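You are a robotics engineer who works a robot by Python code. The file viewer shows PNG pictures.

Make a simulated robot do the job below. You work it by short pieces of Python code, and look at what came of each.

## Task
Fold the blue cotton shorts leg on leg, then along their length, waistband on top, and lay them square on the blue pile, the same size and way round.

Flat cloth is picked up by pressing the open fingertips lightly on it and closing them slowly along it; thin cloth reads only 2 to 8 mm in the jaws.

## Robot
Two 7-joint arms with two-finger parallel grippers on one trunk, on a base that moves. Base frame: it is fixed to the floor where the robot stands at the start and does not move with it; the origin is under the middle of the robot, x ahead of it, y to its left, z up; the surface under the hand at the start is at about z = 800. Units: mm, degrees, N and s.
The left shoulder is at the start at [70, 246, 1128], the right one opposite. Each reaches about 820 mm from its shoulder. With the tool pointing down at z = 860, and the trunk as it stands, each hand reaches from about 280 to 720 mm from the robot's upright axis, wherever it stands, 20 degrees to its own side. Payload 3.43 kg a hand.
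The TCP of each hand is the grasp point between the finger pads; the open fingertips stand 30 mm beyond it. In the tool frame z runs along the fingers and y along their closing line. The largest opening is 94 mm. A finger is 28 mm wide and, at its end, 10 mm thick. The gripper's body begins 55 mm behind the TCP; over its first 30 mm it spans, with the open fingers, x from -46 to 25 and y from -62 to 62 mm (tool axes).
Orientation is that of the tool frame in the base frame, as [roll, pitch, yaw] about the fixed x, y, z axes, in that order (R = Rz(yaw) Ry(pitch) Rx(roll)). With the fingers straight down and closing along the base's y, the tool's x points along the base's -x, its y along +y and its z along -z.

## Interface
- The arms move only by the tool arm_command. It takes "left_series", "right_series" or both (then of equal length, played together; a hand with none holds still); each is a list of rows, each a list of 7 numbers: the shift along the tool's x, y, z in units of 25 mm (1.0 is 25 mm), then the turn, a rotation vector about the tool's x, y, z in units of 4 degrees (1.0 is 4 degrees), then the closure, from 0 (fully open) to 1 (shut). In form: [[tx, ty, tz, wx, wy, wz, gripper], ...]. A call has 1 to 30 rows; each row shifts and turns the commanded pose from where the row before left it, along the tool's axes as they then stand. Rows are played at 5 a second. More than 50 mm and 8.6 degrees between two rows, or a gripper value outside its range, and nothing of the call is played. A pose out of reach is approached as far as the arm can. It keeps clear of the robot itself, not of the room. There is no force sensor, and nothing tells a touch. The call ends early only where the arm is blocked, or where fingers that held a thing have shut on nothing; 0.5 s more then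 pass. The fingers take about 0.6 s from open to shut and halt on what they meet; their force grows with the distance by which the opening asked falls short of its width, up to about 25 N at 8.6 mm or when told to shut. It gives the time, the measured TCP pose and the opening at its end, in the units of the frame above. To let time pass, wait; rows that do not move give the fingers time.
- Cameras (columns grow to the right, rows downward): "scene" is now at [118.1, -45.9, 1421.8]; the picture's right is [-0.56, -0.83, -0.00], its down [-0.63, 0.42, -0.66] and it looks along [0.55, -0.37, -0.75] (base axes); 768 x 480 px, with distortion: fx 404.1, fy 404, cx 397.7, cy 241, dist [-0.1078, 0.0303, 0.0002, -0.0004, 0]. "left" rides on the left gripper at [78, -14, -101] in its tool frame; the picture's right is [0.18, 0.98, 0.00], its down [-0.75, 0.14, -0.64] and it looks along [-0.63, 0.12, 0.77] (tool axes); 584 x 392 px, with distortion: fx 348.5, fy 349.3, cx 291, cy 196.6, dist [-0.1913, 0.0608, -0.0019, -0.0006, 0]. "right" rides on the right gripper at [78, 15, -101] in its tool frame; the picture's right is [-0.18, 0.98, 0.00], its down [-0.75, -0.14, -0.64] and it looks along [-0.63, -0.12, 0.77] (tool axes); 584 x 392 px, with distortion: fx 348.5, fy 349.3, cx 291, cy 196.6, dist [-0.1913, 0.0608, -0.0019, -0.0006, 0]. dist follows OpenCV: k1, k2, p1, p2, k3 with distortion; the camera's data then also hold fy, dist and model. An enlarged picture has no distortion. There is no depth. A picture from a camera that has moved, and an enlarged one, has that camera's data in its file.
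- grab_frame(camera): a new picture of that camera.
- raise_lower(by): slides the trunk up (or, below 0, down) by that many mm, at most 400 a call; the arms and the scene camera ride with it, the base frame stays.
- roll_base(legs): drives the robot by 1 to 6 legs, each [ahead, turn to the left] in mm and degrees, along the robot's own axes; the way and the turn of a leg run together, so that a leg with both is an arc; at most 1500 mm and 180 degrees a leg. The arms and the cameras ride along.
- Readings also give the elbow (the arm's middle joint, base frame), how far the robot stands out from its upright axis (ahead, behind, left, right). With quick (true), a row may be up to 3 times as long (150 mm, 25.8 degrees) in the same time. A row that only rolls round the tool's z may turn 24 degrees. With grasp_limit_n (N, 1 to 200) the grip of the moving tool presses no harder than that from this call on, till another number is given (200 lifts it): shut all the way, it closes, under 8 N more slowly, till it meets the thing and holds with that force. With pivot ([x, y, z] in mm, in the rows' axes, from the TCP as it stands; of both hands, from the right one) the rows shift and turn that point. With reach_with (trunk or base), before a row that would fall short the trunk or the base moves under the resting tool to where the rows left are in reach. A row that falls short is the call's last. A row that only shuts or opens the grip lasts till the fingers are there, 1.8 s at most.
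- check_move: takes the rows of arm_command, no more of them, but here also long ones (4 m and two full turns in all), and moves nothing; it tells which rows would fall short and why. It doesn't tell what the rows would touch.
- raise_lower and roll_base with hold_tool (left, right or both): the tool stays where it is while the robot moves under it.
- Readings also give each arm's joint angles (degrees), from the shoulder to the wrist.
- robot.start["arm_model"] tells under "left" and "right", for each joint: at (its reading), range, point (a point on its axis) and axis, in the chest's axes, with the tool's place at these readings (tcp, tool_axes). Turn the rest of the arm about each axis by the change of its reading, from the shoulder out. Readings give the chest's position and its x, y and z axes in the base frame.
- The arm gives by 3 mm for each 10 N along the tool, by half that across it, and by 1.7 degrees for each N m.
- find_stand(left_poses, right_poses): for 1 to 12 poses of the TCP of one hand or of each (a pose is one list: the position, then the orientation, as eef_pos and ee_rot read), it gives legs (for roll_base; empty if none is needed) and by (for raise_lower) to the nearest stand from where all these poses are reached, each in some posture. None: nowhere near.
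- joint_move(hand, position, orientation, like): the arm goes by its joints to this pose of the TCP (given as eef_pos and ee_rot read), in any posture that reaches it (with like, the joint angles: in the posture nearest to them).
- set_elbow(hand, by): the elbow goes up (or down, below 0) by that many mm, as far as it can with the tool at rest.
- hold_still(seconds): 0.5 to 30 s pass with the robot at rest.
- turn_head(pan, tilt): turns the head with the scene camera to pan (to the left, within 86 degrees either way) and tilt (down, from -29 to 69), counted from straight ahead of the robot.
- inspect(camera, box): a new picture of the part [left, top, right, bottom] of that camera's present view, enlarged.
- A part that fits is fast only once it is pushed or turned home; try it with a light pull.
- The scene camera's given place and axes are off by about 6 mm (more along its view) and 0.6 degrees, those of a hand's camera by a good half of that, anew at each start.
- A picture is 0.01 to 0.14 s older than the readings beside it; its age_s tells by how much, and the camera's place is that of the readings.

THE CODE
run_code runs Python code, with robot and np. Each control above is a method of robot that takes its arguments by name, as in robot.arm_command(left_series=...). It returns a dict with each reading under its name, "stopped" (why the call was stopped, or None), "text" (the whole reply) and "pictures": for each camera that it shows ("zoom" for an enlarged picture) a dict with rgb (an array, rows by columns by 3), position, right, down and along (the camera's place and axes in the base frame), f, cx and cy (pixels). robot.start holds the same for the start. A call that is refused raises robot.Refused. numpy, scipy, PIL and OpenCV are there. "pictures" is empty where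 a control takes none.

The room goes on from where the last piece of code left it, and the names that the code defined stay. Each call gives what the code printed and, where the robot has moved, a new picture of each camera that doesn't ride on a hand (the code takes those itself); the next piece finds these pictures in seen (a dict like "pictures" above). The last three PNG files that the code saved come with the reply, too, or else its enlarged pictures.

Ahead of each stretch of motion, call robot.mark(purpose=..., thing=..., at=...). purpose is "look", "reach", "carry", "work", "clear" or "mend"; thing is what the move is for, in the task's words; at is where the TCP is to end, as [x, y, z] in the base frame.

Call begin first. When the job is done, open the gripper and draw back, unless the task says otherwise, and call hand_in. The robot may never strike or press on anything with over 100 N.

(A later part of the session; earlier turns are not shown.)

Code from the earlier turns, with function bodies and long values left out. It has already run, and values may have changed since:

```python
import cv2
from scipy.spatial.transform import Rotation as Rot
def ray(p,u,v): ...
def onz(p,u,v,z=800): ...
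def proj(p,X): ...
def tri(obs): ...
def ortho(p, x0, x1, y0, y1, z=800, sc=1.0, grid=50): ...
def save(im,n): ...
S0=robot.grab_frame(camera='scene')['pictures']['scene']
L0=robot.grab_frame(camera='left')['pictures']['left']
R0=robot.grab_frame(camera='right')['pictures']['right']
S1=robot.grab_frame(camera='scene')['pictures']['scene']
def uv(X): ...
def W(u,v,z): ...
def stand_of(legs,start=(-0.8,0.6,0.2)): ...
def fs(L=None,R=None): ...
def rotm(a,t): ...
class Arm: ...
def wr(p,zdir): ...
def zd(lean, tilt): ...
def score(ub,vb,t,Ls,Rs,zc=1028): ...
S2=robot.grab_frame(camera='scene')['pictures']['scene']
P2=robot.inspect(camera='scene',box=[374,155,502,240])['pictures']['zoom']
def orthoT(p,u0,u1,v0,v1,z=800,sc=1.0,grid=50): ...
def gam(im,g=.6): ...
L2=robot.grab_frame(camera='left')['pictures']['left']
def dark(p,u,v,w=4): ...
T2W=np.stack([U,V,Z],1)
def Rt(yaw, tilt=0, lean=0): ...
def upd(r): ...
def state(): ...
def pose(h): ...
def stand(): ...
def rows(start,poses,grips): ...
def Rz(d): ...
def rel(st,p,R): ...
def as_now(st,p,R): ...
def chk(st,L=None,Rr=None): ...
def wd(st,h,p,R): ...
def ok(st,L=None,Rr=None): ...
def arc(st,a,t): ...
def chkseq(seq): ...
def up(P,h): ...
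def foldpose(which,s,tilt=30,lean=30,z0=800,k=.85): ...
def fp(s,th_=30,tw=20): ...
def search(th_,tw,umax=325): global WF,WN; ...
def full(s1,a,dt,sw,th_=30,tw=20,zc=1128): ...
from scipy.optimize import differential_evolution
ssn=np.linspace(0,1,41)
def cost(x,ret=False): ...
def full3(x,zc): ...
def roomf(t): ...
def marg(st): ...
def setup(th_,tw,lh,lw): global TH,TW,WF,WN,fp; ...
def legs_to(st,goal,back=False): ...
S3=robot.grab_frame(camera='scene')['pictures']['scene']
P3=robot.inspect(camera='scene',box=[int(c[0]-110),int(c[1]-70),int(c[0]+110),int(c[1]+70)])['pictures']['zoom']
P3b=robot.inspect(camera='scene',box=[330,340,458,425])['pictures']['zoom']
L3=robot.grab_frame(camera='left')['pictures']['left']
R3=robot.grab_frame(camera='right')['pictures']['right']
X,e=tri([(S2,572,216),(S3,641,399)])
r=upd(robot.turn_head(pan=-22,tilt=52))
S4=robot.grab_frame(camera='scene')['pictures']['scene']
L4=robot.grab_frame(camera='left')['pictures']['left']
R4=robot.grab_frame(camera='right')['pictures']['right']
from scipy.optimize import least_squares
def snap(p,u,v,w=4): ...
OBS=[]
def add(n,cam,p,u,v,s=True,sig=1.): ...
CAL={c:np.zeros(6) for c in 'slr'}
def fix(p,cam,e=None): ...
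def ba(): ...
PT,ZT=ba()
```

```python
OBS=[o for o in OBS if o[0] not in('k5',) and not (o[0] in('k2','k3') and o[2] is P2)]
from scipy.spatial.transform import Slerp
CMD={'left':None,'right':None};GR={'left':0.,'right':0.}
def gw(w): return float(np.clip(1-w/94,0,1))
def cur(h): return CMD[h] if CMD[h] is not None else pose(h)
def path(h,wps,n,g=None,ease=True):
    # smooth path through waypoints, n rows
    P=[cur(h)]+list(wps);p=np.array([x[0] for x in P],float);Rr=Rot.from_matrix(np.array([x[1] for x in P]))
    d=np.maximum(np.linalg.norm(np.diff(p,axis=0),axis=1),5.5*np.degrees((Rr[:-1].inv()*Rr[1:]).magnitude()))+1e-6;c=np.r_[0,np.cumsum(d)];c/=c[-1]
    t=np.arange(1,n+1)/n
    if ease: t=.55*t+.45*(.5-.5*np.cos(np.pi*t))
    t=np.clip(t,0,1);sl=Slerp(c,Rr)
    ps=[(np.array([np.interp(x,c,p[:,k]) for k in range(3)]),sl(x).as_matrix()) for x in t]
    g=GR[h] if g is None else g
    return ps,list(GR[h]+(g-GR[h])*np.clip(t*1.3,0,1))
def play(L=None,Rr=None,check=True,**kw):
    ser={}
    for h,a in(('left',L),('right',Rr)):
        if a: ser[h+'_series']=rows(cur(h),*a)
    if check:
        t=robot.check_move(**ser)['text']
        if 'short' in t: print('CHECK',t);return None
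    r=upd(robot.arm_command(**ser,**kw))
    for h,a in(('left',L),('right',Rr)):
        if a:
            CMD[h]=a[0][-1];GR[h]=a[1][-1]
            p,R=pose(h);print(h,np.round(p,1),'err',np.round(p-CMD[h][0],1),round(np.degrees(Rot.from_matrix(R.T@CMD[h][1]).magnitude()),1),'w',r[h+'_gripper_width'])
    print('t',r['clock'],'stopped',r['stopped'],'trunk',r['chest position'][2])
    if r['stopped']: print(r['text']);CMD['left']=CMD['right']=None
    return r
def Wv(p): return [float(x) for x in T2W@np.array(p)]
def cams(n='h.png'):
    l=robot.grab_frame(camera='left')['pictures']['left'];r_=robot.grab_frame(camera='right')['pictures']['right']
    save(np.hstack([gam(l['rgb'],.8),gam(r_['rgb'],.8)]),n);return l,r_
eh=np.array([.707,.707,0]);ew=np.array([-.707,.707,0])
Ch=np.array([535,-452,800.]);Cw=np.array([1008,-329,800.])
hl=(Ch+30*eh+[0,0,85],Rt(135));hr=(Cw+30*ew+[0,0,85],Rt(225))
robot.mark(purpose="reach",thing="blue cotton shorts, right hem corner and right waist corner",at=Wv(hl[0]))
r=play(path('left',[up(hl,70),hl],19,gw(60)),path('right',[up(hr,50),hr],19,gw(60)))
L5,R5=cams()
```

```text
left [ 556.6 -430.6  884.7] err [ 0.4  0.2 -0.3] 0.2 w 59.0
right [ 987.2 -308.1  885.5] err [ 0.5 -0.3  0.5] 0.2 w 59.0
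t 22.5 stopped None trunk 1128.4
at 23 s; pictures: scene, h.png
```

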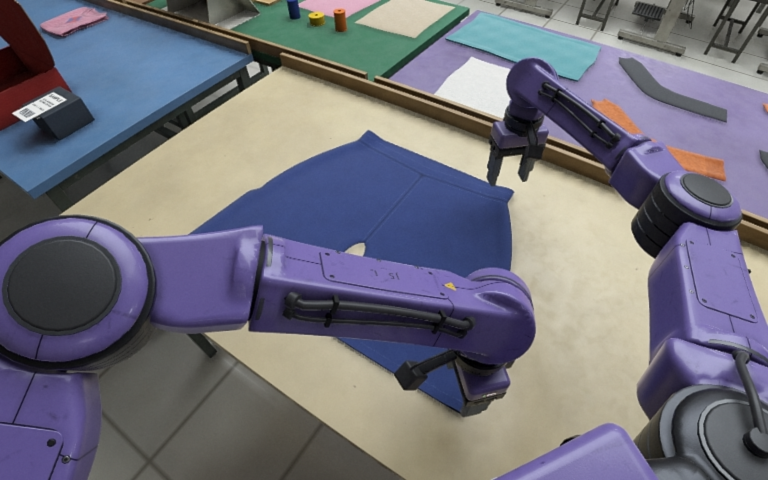

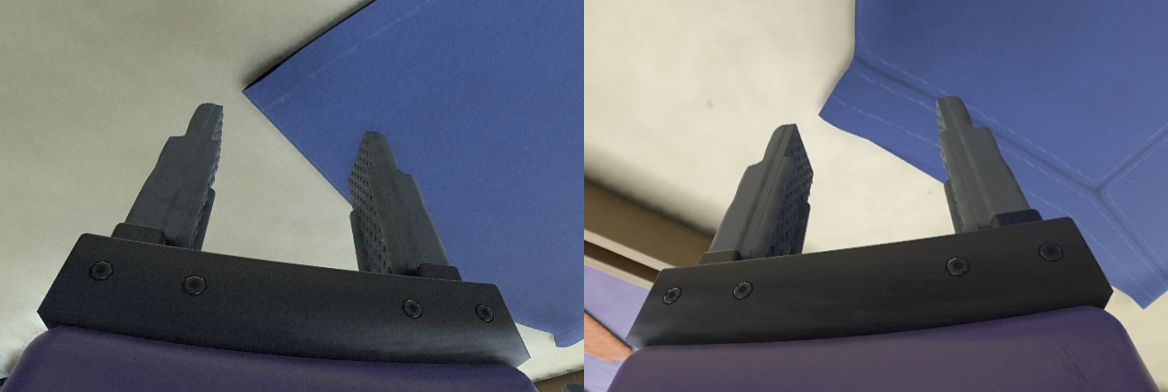

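```python
add('hRo','l',L5,243,91);add('wR','r',R5,235,115)
add('k6','r',R5,*dark(R5,125,103),s=False);add('k6','r',R4,*dark(R4,171,172,3),s=False) if False else None
c=proj(fix(S4,'s'),onz(fix(R5,'r'),*dark(R5,125,103),800))[0];print(c,dark(S4,*np.round(c),3));add('k6','s',S4,*dark(S4,*np.round(c),3),s=False)
PT,ZT=ba()
def mark(p,cam,pts,im=None):
    im=np.ascontiguousarray(gam(p['rgb'],.8)) if im is None else im
    for q in proj(fix(p,cam),[T2W@np.array(x) for x in pts]): cv2.circle(im,(int(round(q[0])),int(round(q[1]))),2,(255,0,0),-1)
    return im
def tips(h,w,dz=0,P=None):
    p,R=pose(h) if P is None else P
    return [p+R@[x,s*(w/2+y),30]+[0,0,dz] for s in(1,-1) for x in(-14,14) for y in(0,10)]
save(np.hstack([mark(L5,'l',tips('left',59)+tips('left',59,-54)),mark(R5,'r',tips('right',59)+tips('right',59,-54))]),'h.png')
```

```text
[543.65493562 195.42859377] (np.float64(543.6914983164983), np.float64(195.29797979797982))
s [  0.08  -0.1   -0.18   1.77  -7.53 -11.55]
l [ 0.13 -0.09 -0.03 -0.85 -1.45 -3.09]
r [-0.    0.07  0.13  2.8   0.38 -4.1 ]
table z 801.0370108696918 +- 3.210480504317779
cr [ 719.3 -131.7  801.9] [1.0, 0.7, 0.4, 0.5, 1.0, 1.1, 0.1, 1.0]
hLi [ 532.5 -101.   802.1] [0.2, 0.2, 0.6, 1.4, 0.8, 1.1]
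hLo [529.5 182.  807.3] [0.3, 0.3, 0.2, 0.4]
hRi [ 531.3 -168.7  804.7] [0.2, 0.2, 0.5, 0.6, 0.4, 0.6]
hRo [ 535.8 -451.7  804.4] [1.6, 1.0, 1.3, 1.0, 0.9, 0.2]
k1 [ 482.9 -286.3  801. ] [0.1, 0.2, 0.2]
k2 [  636.  -1033.8   801. ] [15.1, 0.6]
k3 [  610.4 -1088.4   801. ] [1.1, 0.4]
k4 [520.3 294.6 801. ] [0.2, 0.5]
k6 [1044.8 -385.9  801. ] [0.0, 0.2]
tL [405.4 492.4 801. ] [0.2, 0.3, 0.4, 0.6]
tR [  425.4 -1202.3   801. ] [0.4, 1.2, 0.5]
wL [1008.1   60.5  814.9] [0.0, 0.2, 0.3]
wR [1007.8 -328.5  815.3] [0.4, 0.6, 0.8, 0.5, 0.0]
at 23 s; pictures: h.png
```

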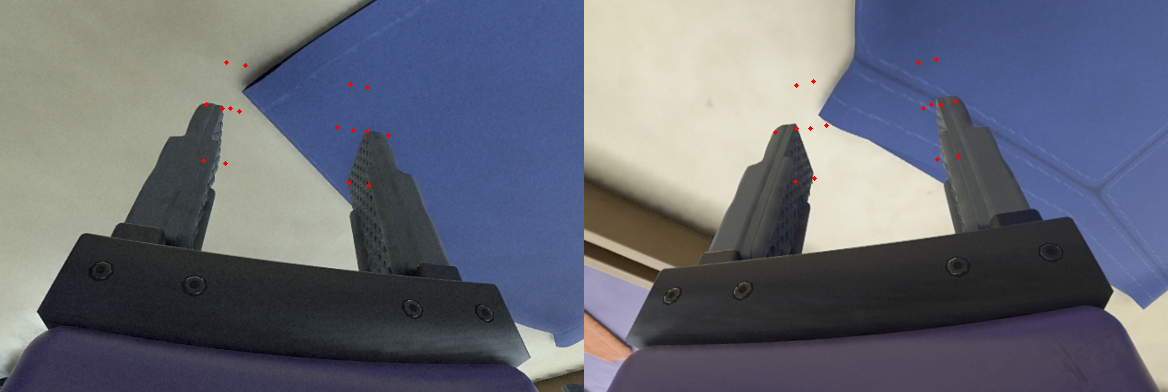

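```python
Ch=np.array([535.8,-451.7,800.]);Cw=np.array([1007.8,-328.5,800.])
hl=(Ch+29*eh+[0,0,34],Rt(135));hr=(Cw+28*ew+[0,0,34],Rt(225))
robot.mark(purpose="reach",thing="blue cotton shorts, right hem corner and right waist corner",at=Wv(hl[0]))
def pad(a,n): return (a[0]+[a[0][-1]]*n,a[1]+[a[1][-1]]*n)
r=play(path('left',[hl],7),path('right',[hr],7))
L6,R6=cams()
```

```text
left [ 556.8 -430.8  833.8] err [ 0.5  0.4 -0.2] 0.2 w 59.0
right [ 988.5 -309.1  835. ] err [ 0.5 -0.4  1. ] 0.2 w 59.0
t 24.4 stopped None trunk 1127.8
at 24 s; pictures: scene, h.png
```

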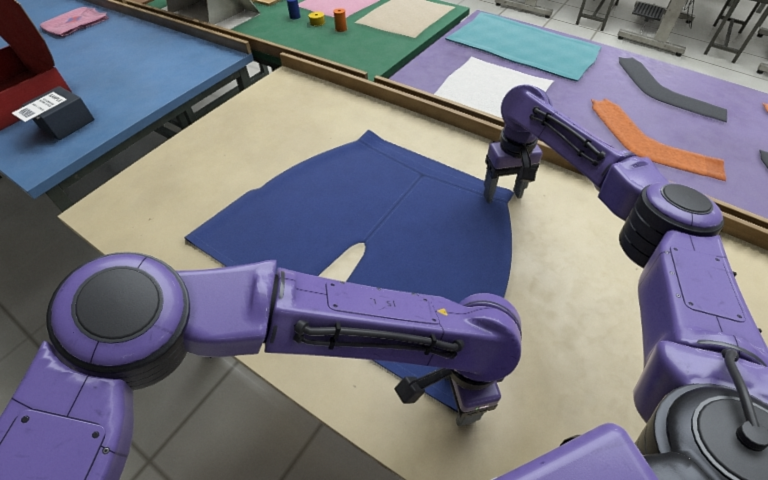

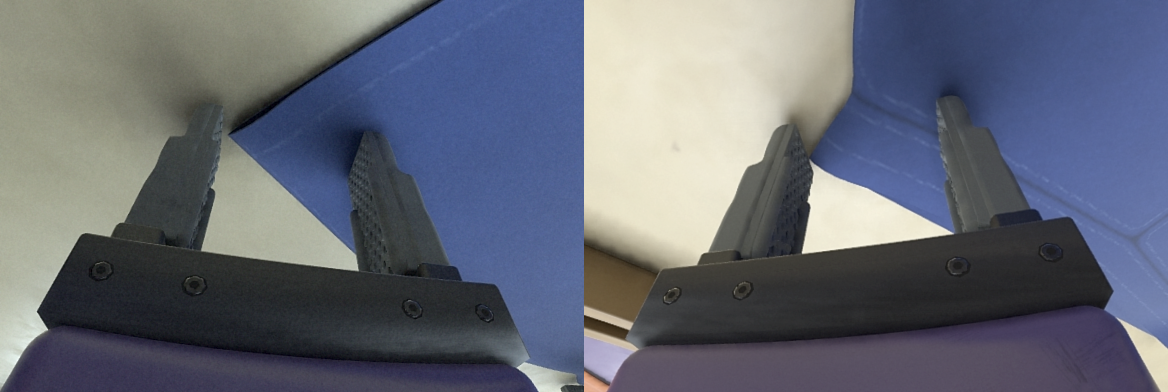

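```python
add('k6','r',R6,*dark(R6,92,147),s=False)
X,e=tri([(fix(R5,'r'),*dark(R5,125,103)),(fix(R6,'r'),*dark(R6,92,147))]);print('speck',T2W.T@X,e)
hl=up(hl,-3.5);hr=up(hr,-3.5)
r=play(path('left',[hl],2),path('right',[hr],2))
L7,R7=cams()
```

```text
speck [1046.60777882 -386.34977828  798.24266128] [np.float64(0.0), np.float64(0.0)]
left [ 556.5 -431.   832.4] err [0.2 0.2 1.9] 0.2 w 59.2
right [ 988.6 -309.2  833.1] err [ 0.6 -0.5  2.6] 0.3 w 58.9
t 25.1 stopped None trunk 1127.9
at 25 s; pictures: scene, h.png
```

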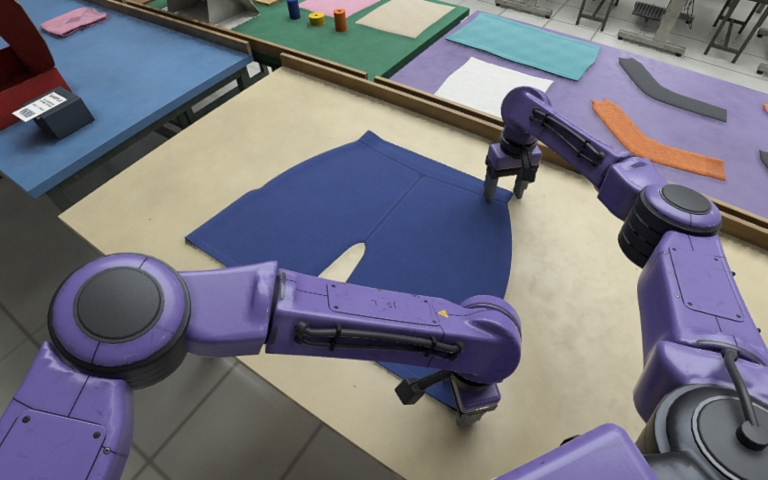

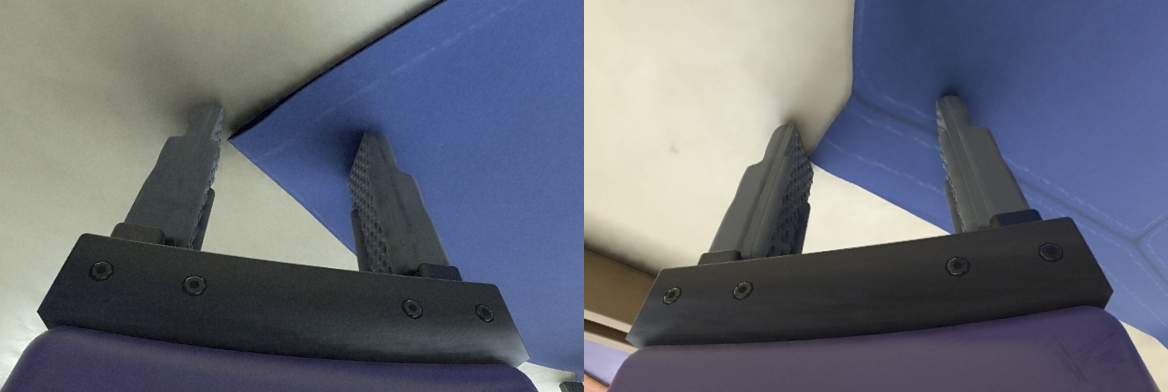

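```python
def pinch(h,e,w0=59,n=11,wend=5,frac=1.):
    p,R=cur(h);ws=np.linspace(w0,wend,n+1)
    ps=[(p+frac*np.array(e)*(w0-w)/2,R) for w in ws[1:]];ps+=[ps[-1]]*3
    gs=[GR[h]]+[gw(w) for w in ws[1:-1]]+[1,1,1]
    return ps,gs
robot.mark(purpose="work",thing="blue cotton shorts, pinch the right corners",at=Wv(hl[0]+27*eh))
r=play(pinch('left',eh),pinch('right',ew))
L8,R8=cams()
```

```text
left [ 575.6 -412.3  832.5] err [ 0.2 -0.2  2. ] 0.2 w 4.0
right [ 968.6 -290.3  833.4] err [-0.3 -0.7  2.9] 0.4 w 4.9
t 29.2 stopped None trunk 1127.8
at 29 s; pictures: scene, h.png
```

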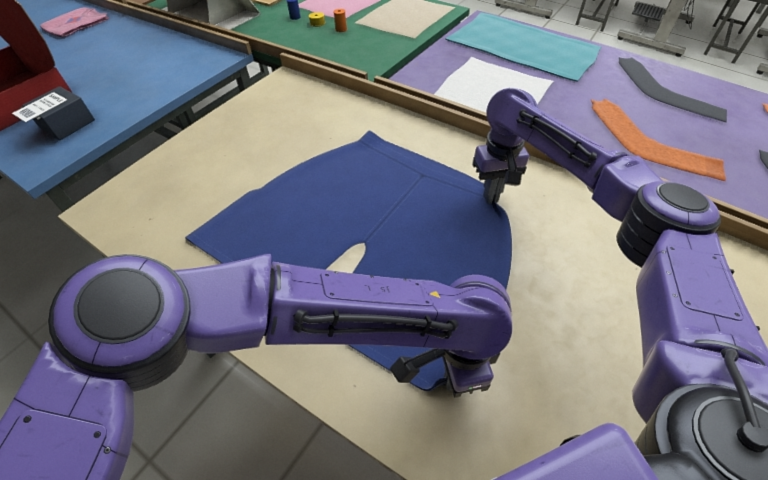

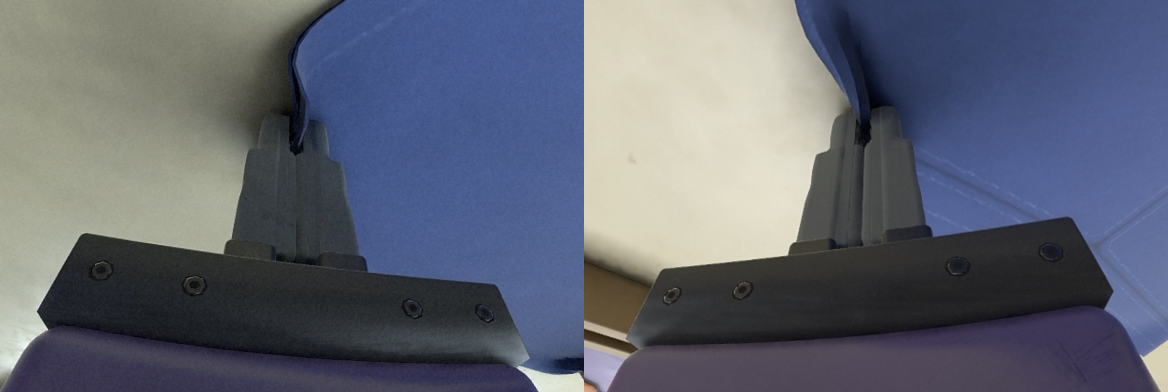

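```python
a=robot.inspect(camera='left',box=[200,0,400,200])['pictures']['zoom'];b=robot.inspect(camera='right',box=[170,0,370,200])['pictures']['zoom']
save(np.hstack([gam(a['rgb'],.55),gam(b['rgb'],.55)]),'h.png')
c=robot.inspect(camera='scene',box=[430,150,560,240])['pictures']['zoom'];save(gam(c['rgb'],.6),'z1.png')
S8=robot.grab_frame(camera='scene')['pictures']['scene']
save(orthoT(fix(S8,'s'),400,1100,-550,280,z=804,sc=1.),'o.png')
```

```text
at 29 s; pictures: h.png, z1.png, o.png
```

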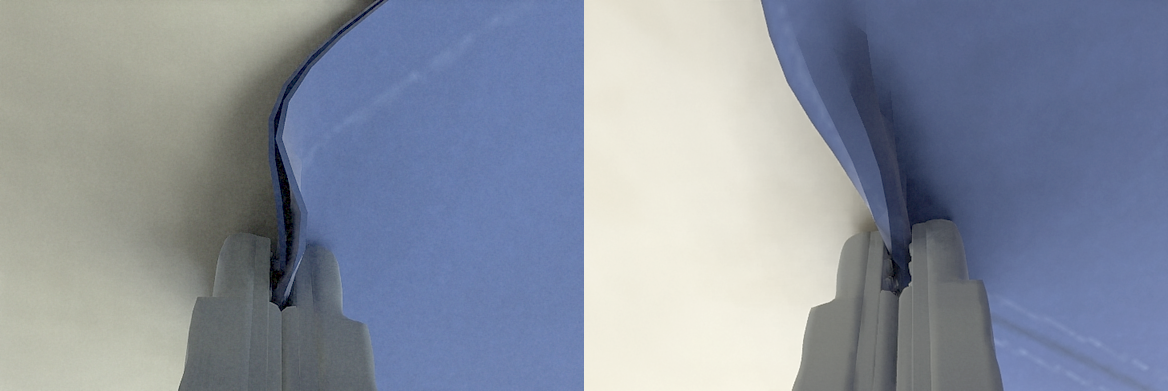

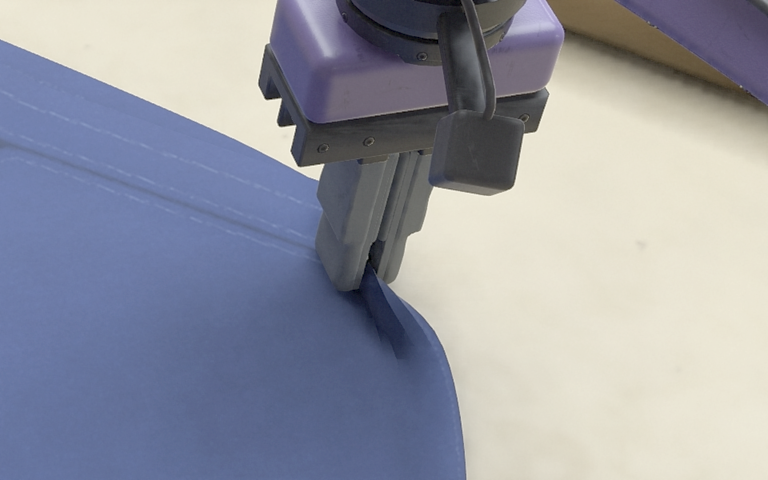

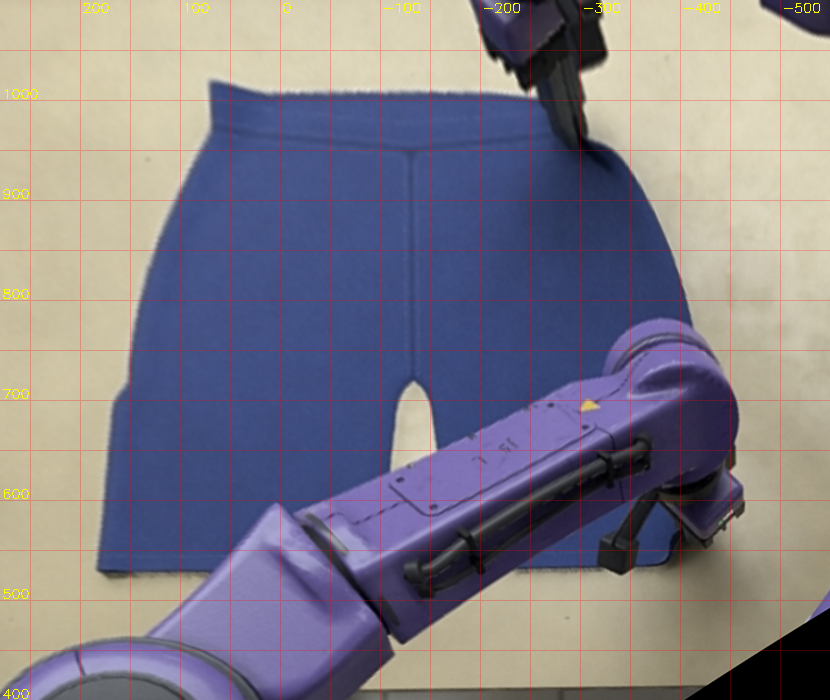

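```python
GP={'hem':(575.6,-412.2,572,142,135,225,1),'waist':(968.8,-290,966,26,225,135,-1)}
def foldpose(which,s,tilt=30,lean=30,z0=802,k=.86):
    u0,v0,u1,v1,y0,y1,sg=GP[which];r=(v1-v0)/2;vc=(v0+v1)/2
    ph=np.pi*s;n=1.7
    x=-np.sign(np.cos(ph))*abs(np.cos(ph))**(2/n)*r;h=k*r*abs(np.sin(ph))**(2/n)
    R=Rt(y0+(y1-y0)*s,-tilt*np.clip((s-.45)/.45,0,1),sg*lean*np.interp(s,[0,.1,.5,1],[0,0,1,.8]))
    return np.array([u0+(u1-u0)*s+sg*6*np.sin(ph),vc+x,z0+h+22*s])-30*R[:,2],R
S1_=tuple(stand());print(S1_)
ZC=1115
def cost2(y,ret=False): return cost(np.r_[S1_[:3],y],ret)
def full_from(st,steps,s0=0):
    # steps: list of ('s',s) or ('b',a,dt)
    seq=[];s=s0
    for q in steps:
        if q[0]=='s':
            seq+=[(st,*fp(x)) for x in np.linspace(s,q[1],5)[1:]];s=q[1]
        else:
            seq+=[(arc(st,q[1]*k,q[2]*k),*fp(s)) for k in(.33,.66,1)];st=arc(st,q[1],q[2])
    L=rows(pose('left'),[as_now(a,*l) for a,l,r_ in seq],[1]*len(seq));Rr=rows(pose('right'),[as_now(a,*r_) for a,l,r_ in seq],[1]*len(seq))
    return np.round(st),robot.check_move(left_series=L,right_series=Rr)['text']
for cfg in ((35,25,30,0),(32,20,30,-10)):
    setup(*cfg)
    o=differential_evolution(cost2,[(20,300),(-20,70),(20,330),(-70,40),(4,19),(19,36)],maxiter=80,popsize=15,seed=1,polish=False)
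    y=o.x;print(cfg,np.round(y),[np.round(a,2).tolist() for a in cost2(y,True)])
    print(full_from(S1_,[('s',ssn[int(y[4])]),('b',y[0],y[1]),('s',ssn[int(y[5])]),('b',y[2],y[3]),('s',1)]))
```

```text
(np.float64(252.49806772632044), np.float64(-536.956214038421), np.float64(54.90392753180151), np.float64(1127.8))
(35, 25, 30, 0) [ 20.  22. 183.  -3.  12.  19.] [[252.5, -536.96, 54.9, 1115.0], [260.7, -518.58, 76.96, 1115.0], [306.94, -341.26, 73.82, 1115.0], 0.3, 0.48, [-5.0, 44.0, -2.0, 17.0, -5.0]]
(array([ 307., -341.,   74., 1128.]), 'every row is in reach')
(32, 20, 30, -10) [ 20.  23. 165.  -8.  14.  22.] [[252.5, -536.96, 54.9, 1115.0], [260.51, -518.51, 78.15, 1115.0], [305.11, -359.78, 70.45, 1115.0], 0.32, 0.55, [4.0, 56.0, 2.0, 21.0, 2.0]]
(array([ 305., -360.,   70., 1128.]), 'every row is in reach')
at 29 s; pictures: scene
```

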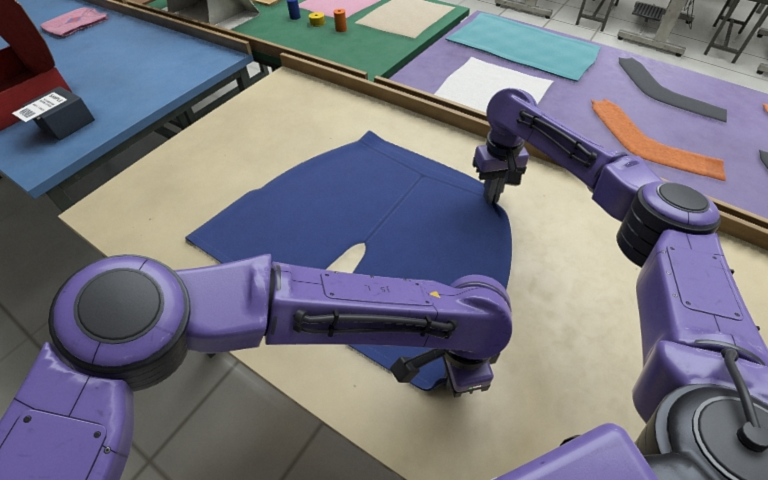

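```python
setup(32,20,30,-5)
for sw in (.36,.4,.44):
    for b1,b2 in (((20,26),(165,-8)),((0,28),(170,-8)),((20,28),(150,-10))):
        st,t=full_from(S1_,[('s',sw),('b',*b1),('b',*b2),('s',1)])
        print(sw,b1,b2,st,round(roomf(st[2])),t[:110].replace('\n',' | '))
```

```text
0.36 (20, 26) (165, -8) [ 297. -358.   73. 1128.] 294 left hand would fall short: row 14 (row 14: the arm is stretched; short by 5.0 mm and 1.0 degrees; the last po
0.36 (0, 28) (170, -8) [ 285. -370.   75. 1128.] 290 left hand would fall short: row 14 (row 14: joint 2 at its end (1 is at the shoulder); short by 50.0 mm and 8.
0.36 (20, 28) (150, -10) [ 291. -372.   73. 1128.] 294 left hand would fall short: row 14 (row 14: the arm is stretched; short by 30.0 mm and 5.0 degrees; no clear p
0.4 (20, 26) (165, -8) [ 297. -358.   73. 1128.] 294 left hand would fall short: row 14 (row 14: the arm is stretched; short by 4.0 mm and 0.0 degrees; the last po
0.4 (0, 28) (170, -8) [ 285. -370.   75. 1128.] 290 left hand would fall short: row 14 (row 14: the arm is stretched; short by 50.0 mm and 8.0 degrees; no clear p
0.4 (20, 28) (150, -10) [ 291. -372.   73. 1128.] 294 left hand would fall short: row 14 (row 14: the arm is stretched; short by 30.0 mm and 5.0 degrees; no clear p
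0.44 (20, 26) (165, -8) [ 297. -358.   73. 1128.] 294 right hand would fall short: row 4, 5 (row 4: the arm is stretched; short by 41.0 mm and 7.0 degrees; another 
0.44 (0, 28) (170, -8) [ 285. -370.   75. 1128.] 290 left hand would fall short: row 14 (row 14: joint 2 at its end (1 is at the shoulder); short by 54.0 mm and 8.
0.44 (20, 28) (150, -10) [ 291. -372.   73. 1128.] 294 left hand would fall short: row 14 (row 14: the arm is stretched; short by 31.0 mm and 5.0 degrees; no clear p
at 29 s; pictures: scene
```

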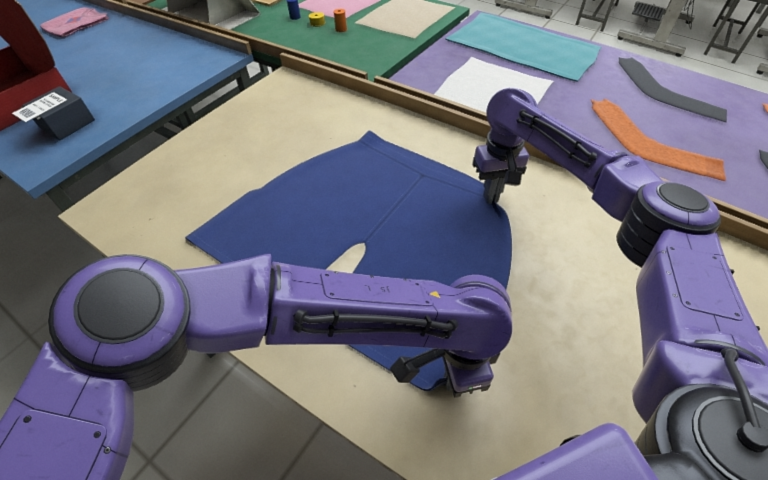

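```python
for sw in (.39,.41):
    for b1,b2 in (((10,30),(195,-10)),((0,30),(215,-12)),((0,32),(235,-14))):
        st,t=full_from(S1_,[('s',sw),('b',*b1),('b',*b2),('s',1)])
        print(sw,b1,b2,st,round(roomf(st[2])),t[:130].replace('\n',' | '))
```

```text
0.39 (10, 30) (195, -10) [ 290. -336.   75. 1128.] 290 right hand would fall short: row 4 (row 4: the arm is stretched; short by 18.0 mm and 3.0 degrees; another posture of the arm reac
0.39 (0, 30) (215, -12) [ 294. -326.   73. 1128.] 294 right hand would fall short: row 4 (row 4: the arm is stretched; short by 18.0 mm and 3.0 degrees; another posture of the arm reac
0.39 (0, 32) (235, -14) [ 294. -306.   73. 1128.] 294 left hand would fall short: row 7, 10 (row 7: the arm would meet the robot's body; short by 7.0 mm and 1.0 degrees; another postur
0.41 (10, 30) (195, -10) [ 290. -336.   75. 1128.] 290 right hand would fall short: row 4 (row 4: the arm is stretched; short by 27.0 mm and 5.0 degrees; another posture of the arm reac
0.41 (0, 30) (215, -12) [ 294. -326.   73. 1128.] 294 right hand would fall short: row 4 (row 4: the arm is stretched; short by 27.0 mm and 5.0 degrees; another posture of the arm reac
0.41 (0, 32) (235, -14) [ 294. -306.   73. 1128.] 294 left hand would fall short: row 10 (row 10: the arm would meet the robot's body; short by 5.0 mm and 0.0 degrees; another posture
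at 29 s; pictures: scene
```

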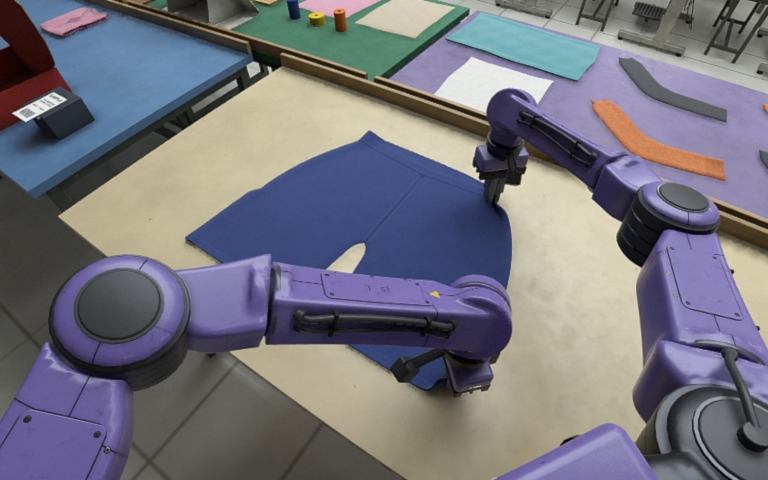

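```python
def fp(s,a=None,b=None):
    lag=np.interp(s,[0,.4,.7,1],[0,.06,0,0])
    return foldpose('hem',s,32,30),foldpose('waist',s-lag,20,-6)
st,t=full_from(S1_,[('s',.4),('b',5,30),('b',200,-10),('s',1)]);print(st,t)
def foldrows(s0,s1,n):
    t=np.arange(1,n+1)/n;t=.6*t+.4*(.5-.5*np.cos(np.pi*t));P=[fp(s0+(s1-s0)*x) for x in t]
    return ([p[0] for p in P],[1]*n),([p[1] for p in P],[1]*n)
if 'short' not in t:
    robot.mark(purpose="work",thing="blue cotton shorts, fold leg on leg",at=Wv(fp(.4)[0][0]))
    r=play(*foldrows(0,.4,14))
    L9,R9=cams()
```

```text
[ 289. -336.   75. 1128.] every row is in reach
left [ 569.  -204.1 1063.2] err [0.6 0.6 0. ] 0.1 w 4.0
right [ 959.8 -199.5  956.6] err [-0.9 -0.6  0.8] 0.1 w 4.7
t 32.6 stopped None trunk 1127.9
at 33 s; pictures: scene, h.png
```

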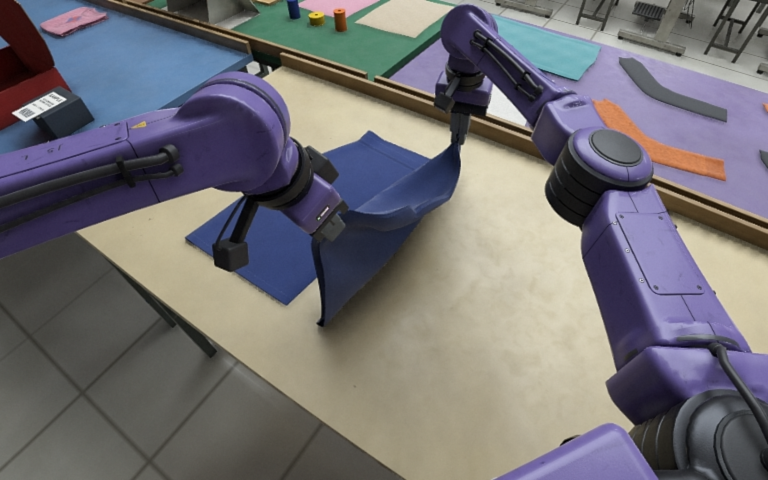

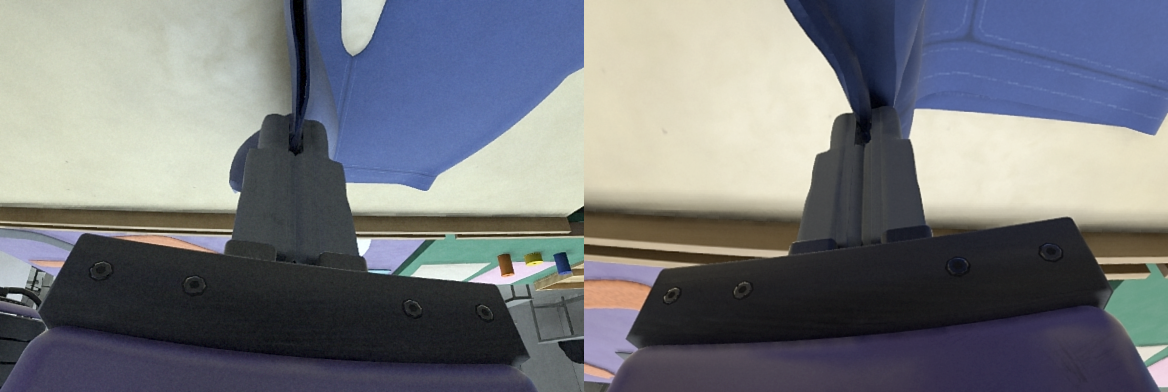

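```python
r=upd(robot.roll_base(legs=[[5,30],[200,-10]],hold_tool="both"));print(r['text']);print(stand())
for h in CMD: print(h,pose(h)[0],pose(h)[0]-CMD[h][0]);CMD[h]=None
L10,R10=cams()
```

```text
clock: 42.8
left_eef_pos: [454.3, -402.5, 1062.9]
left_ee_rot: [176.2, 22.2, 148.3]
left_gripper_width: 4.0
left_joint angles: [125.6, -14.2, 94.2, 101.9, -52.6, -72.7, 55.6]
left_elbow: [203.0, -98.0, 1289.0]
right_eef_pos: [819.1, -542.9, 956.1]
right_ee_rot: [-179.2, 3.5, 172.6]
right_gripper_width: 4.7
right_joint angles: [86.8, 114.8, 95.0, 106.1, -56.1, -109.6, 87.2]
right_elbow: [548.0, -752.0, 1136.0]
trunk travel left (down, up): [-708.0, 132.0]
robot x, y, heading: [148.0, -420.7, 53.1]
stands out: [370.0, 270.0, 310.0, 660.0]
chest position: [146.1, -419.2, 1127.7]
chest axes: [[0.6008, 0.7994, -0.0003], [-0.7994, 0.6008, 0.0005], [0.0005, -0.0001, 1.0]]
head pan, tilt: [-22.0, 52.0]
[ 290.15815707 -335.97930574   74.67280659 1127.7       ]
left [ 570.56758999 -206.99605129 1062.9       ] [ 2.18175387 -2.29500349 -0.26066347]
right [ 961.43473924 -203.24483308  956.1       ] [ 0.72829491 -4.3318996   0.34908442]
at 43 s; pictures: scene, h.png
```

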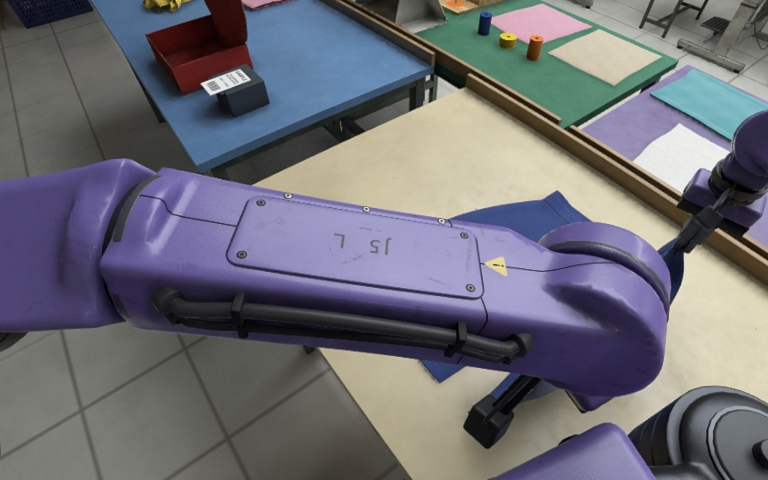

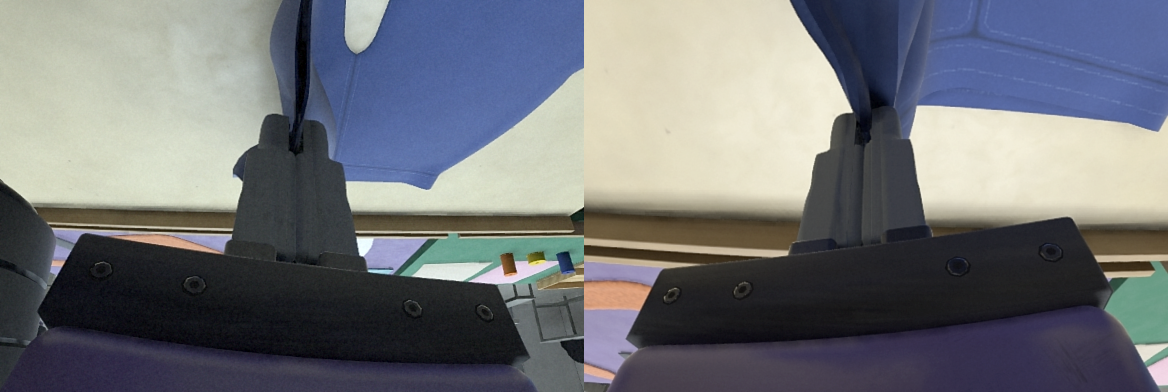

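```python
robot.mark(purpose="work",thing="blue cotton shorts, fold leg on leg",at=Wv(fp(.86)[0][0]))
r=play(*foldrows(.4,.86,16))
L11,R11=cams()
```

```text
left [561.8 124.2 931.4] err [-0.2 -0.2 -0.4] 0.1 w 4.0
right [960.   17.2 898.8] err [-1.2 -0.6 -0.3] 0.3 w 4.7
t 47.1 stopped None trunk 1127.8
at 47 s; pictures: scene, h.png
```

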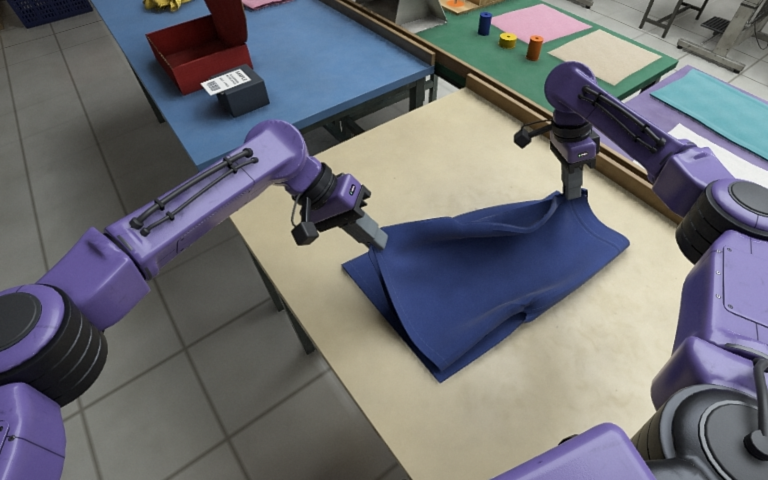

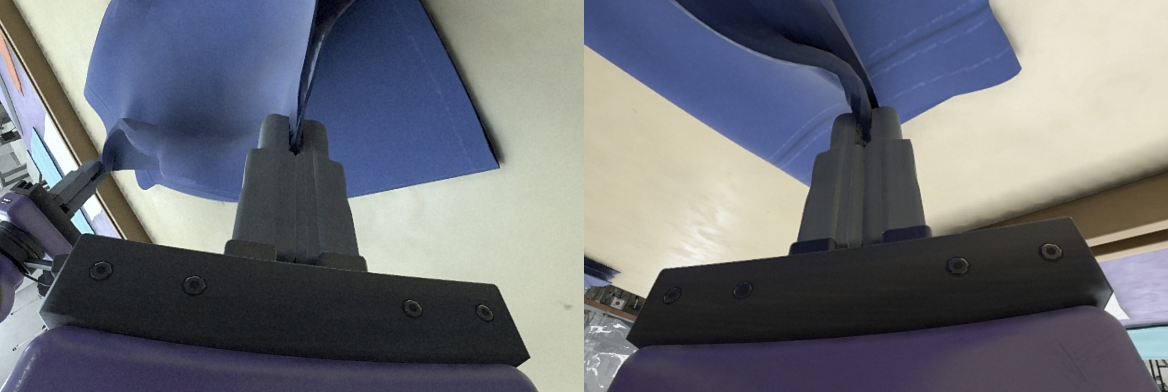

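```python
S11=robot.grab_frame(camera='scene')['pictures']['scene']
c=robot.inspect(camera='scene',box=[325,160,655,390])['pictures']['zoom'];save(gam(c['rgb'],.6),'z1.png')
c=robot.inspect(camera='scene',box=[440,165,610,270])['pictures']['zoom'];save(gam(c['rgb'],.6),'z2.png')
save(gam(orthoT(fix(S11,'s'),450,1080,-230,280,z=806,sc=1.5),.7),'o.png')
```

```text
at 47 s; pictures: z1.png, z2.png, o.png
```

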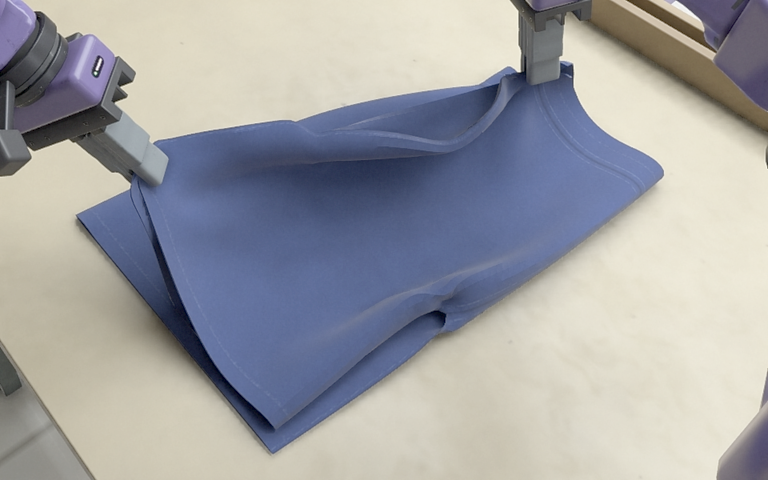

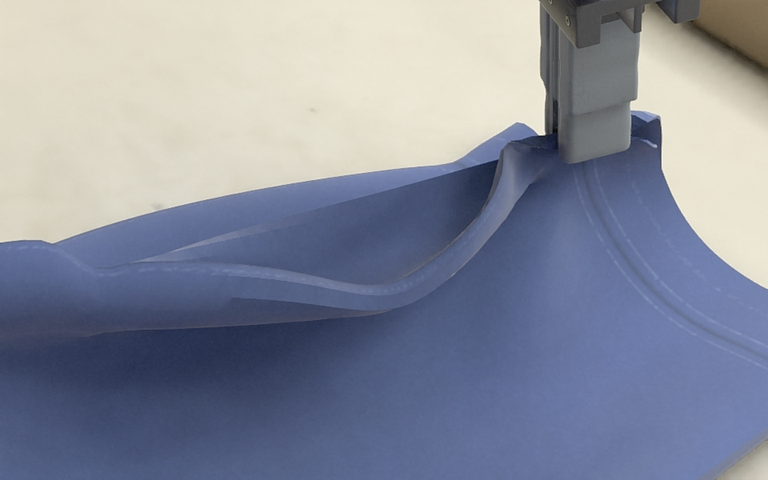

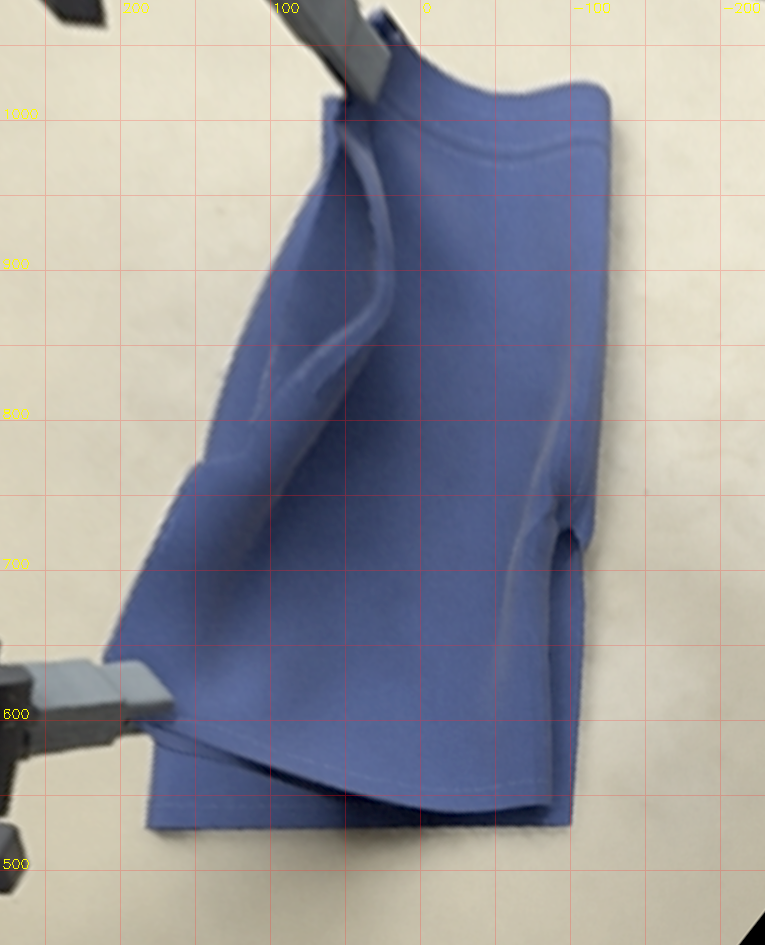

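```python
def tipP(p,R): return (np.array(p,float)-30*R[:,2],R)
endL=tipP((570,146,822),Rt(225,-32,24))
for tw,lw in ((50,-5),(42,-5),(35,-5)):
    endR=tipP((964,26,826),Rt(135,-tw,-lw))
    a=path('left',[fp(.93)[0],endL],9);b=path('right',[endR],9)
    t=robot.check_move(left_series=rows(cur('left'),*a),right_series=rows(cur('right'),*b))['text'];print(tw,t[:200])
    if 'short' not in t: break
robot.mark(purpose="work",thing="blue cotton shorts, fold leg on leg",at=Wv(endL[0]))
r=play(a,b)
L12,R12=cams()
c=robot.inspect(camera='scene',box=[325,160,655,390])['pictures']['zoom'];save(gam(c['rgb'],.6),'z1.png')
```

```text
50 right hand would fall short: row 5, 6, 7, 8, 9 (row 5: the arm is stretched; short by 3.0 mm and 1.0 degrees; no clear posture reaches the last pose from here; it does with the base 100.0 mm ahead and
42 right hand would fall short: row 6, 7, 8, 9 (row 6: the arm is stretched; short by 3.0 mm and 1.0 degrees; no clear posture reaches the last pose from here; it does with the base 100.0 mm ahead and 0.
35 right hand would fall short: row 8, 9 (row 8: the arm is stretched; short by 6.0 mm and 2.0 degrees; the last pose is in reach with the trunk moved by -100.0 mm; with reach_with the robot looks for a 
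CHECK right hand would fall short: row 8, 9 (row 8: the arm is stretched; short by 6.0 mm and 2.0 degrees; the last pose is in reach with the trunk moved by -100.0 mm; with reach_with the robot looks for a place from which the rows are in reach)
at 47 s; pictures: scene, h.png, z1.png
```

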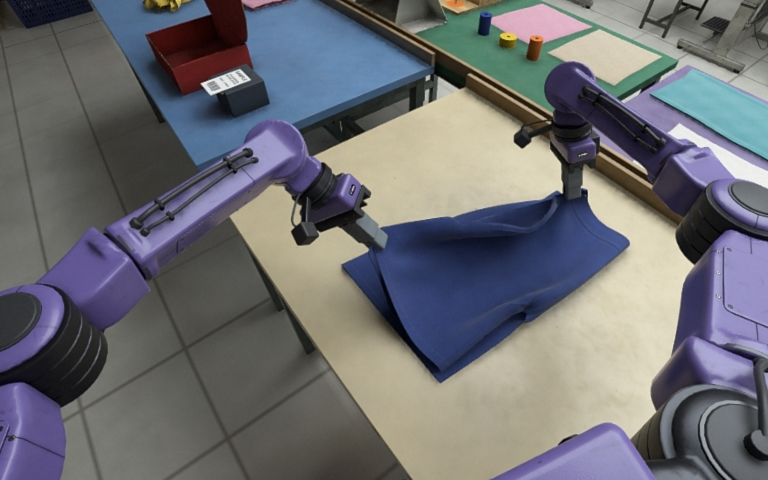

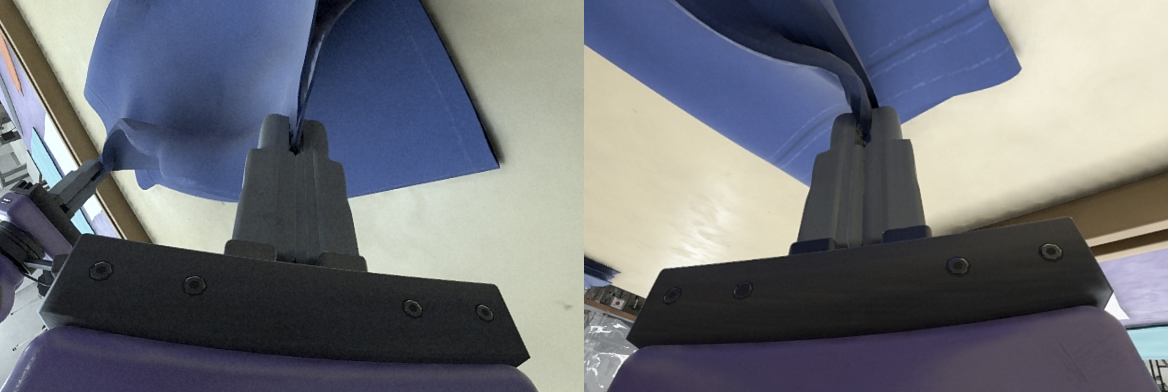

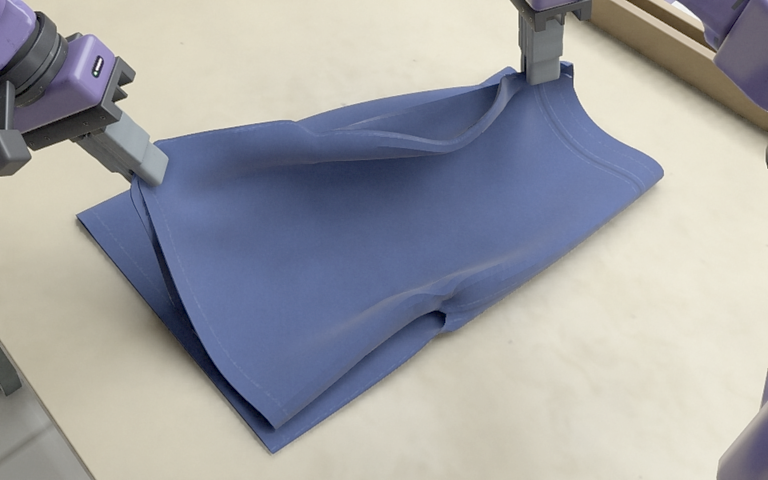

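```python
for tw,lw in ((38,15),(34,12),(30,8),(25,6)):
    endR=tipP((964,26,826),Rt(135,-tw,lw))
    a=path('left',[fp(.93)[0],endL],9);b=path('right',[endR],9)
    t=robot.check_move(left_series=rows(cur('left'),*a),right_series=rows(cur('right'),*b))['text'];print(tw,t[:200])
    if 'short' not in t: break
robot.mark(purpose="work",thing="blue cotton shorts, fold leg on leg",at=Wv(endL[0]))
r=play(a,b)
L12,R12=cams()
c=robot.inspect(camera='scene',box=[325,160,655,390])['pictures']['zoom'];save(gam(c['rgb'],.6),'z1.png')
```

```text
38 every row is in reach
left [557.3 159.8 844.8] err [-0.5 -0.7 -0.4] 0.2 w 4.0
right [956.3  43.6 848.9] err [ 0.1 -0.2  0.1] 0.1 w 4.7
t 49.7 stopped None trunk 1127.5
at 50 s; pictures: scene, h.png, z1.png
```

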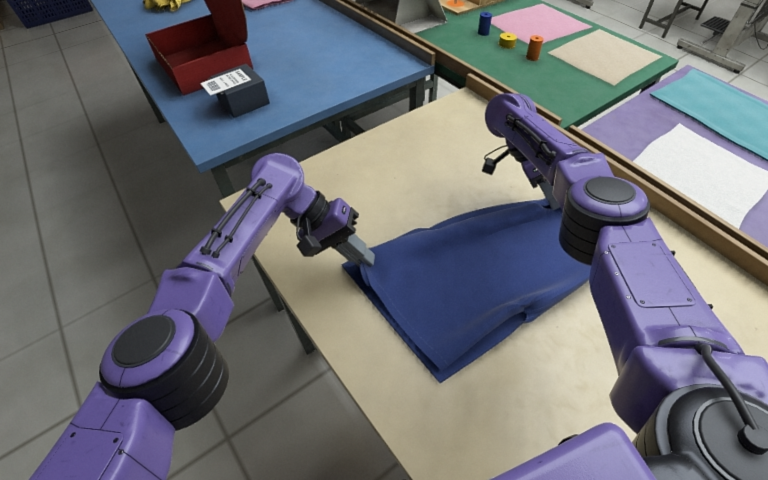

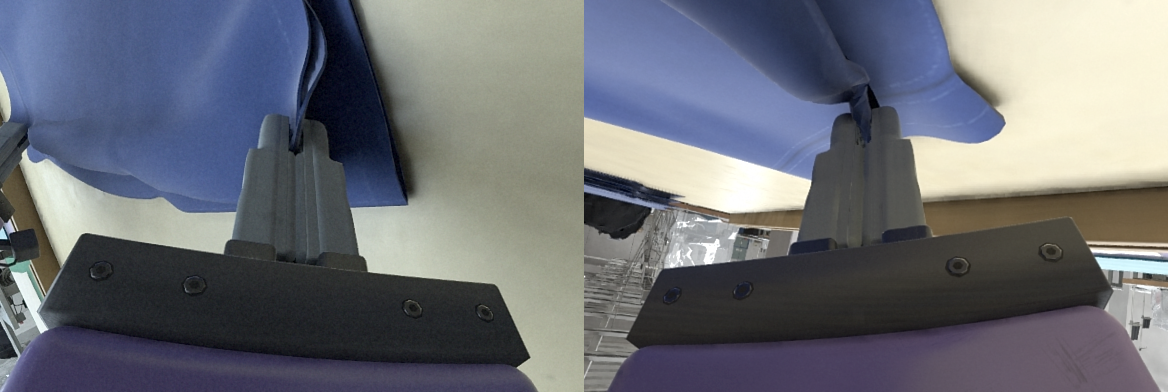

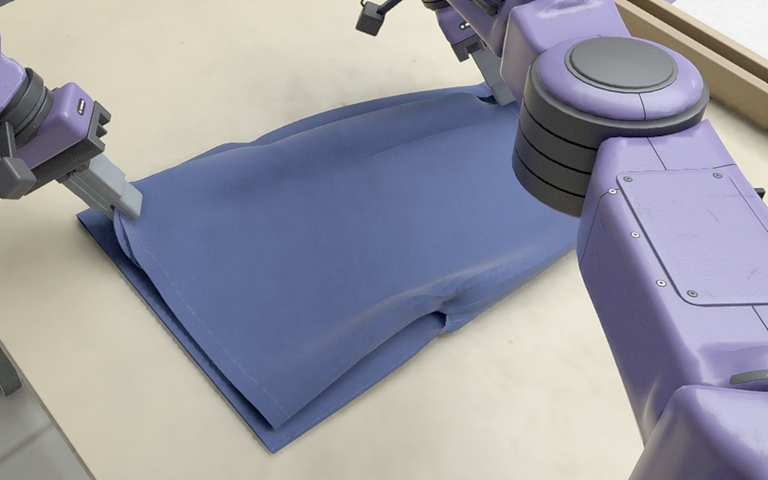

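```python
def release(h,tip,Rs,moves,w=30,wend=60):
    # moves: list of (offset, R) for the tip
    ps=[tipP(np.array(tip)+[0,0,2],Rs),tipP(np.array(tip)+[0,0,4],Rs),tipP(np.array(tip)+[0,0,5],Rs)];gs=[gw(14),gw(24),gw(w)]
    save_=CMD[h],GR[h];CMD[h]=ps[-1];GR[h]=gw(w)
    a=path(h,[tipP(np.array(tip)+o,R) for o,R in moves],11,gw(wend));CMD[h],GR[h]=save_
    return ps+a[0],gs+[gw(w)]*5+list(np.linspace(gw(w),gw(wend),7)[1:])
a=release('left',(570,146,822),endL[1],[((-35,32,22),Rt(225,-25,24)),((-55,35,70),Rt(225,-10,15)),((-60,10,150),Rt(225,0,0))])
b=release('right',(964,26,826),endR[1],[((22,32,24),Rt(135,-22,12)),((22,36,70),Rt(135,-8,8)),((0,10,130),Rt(145,0,0))])
robot.mark(purpose="clear",thing="blue cotton shorts",at=Wv(a[0][-1][0]))
r=play(a,b)
L13,R13=cams()
S13=robot.grab_frame(camera='scene')['pictures']['scene']
c=robot.inspect(camera='scene',box=[325,160,655,390])['pictures']['zoom'];save(gam(c['rgb'],.6),'z1.png')
save(gam(orthoT(fix(S13,'s'),450,1080,-230,280,z=808,sc=1.5),.7),'o.png')
```

```text
left [ 509.3  156.3 1001.4] err [-0.7  0.3 -0.6] 0.3 w 60.1
right [963.8  35.4 986. ] err [-0.2 -0.6  0. ] 0.3 w 59.6
t 53.2 stopped None trunk 1126.8
at 53 s; pictures: scene, h.png, z1.png, o.png
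```

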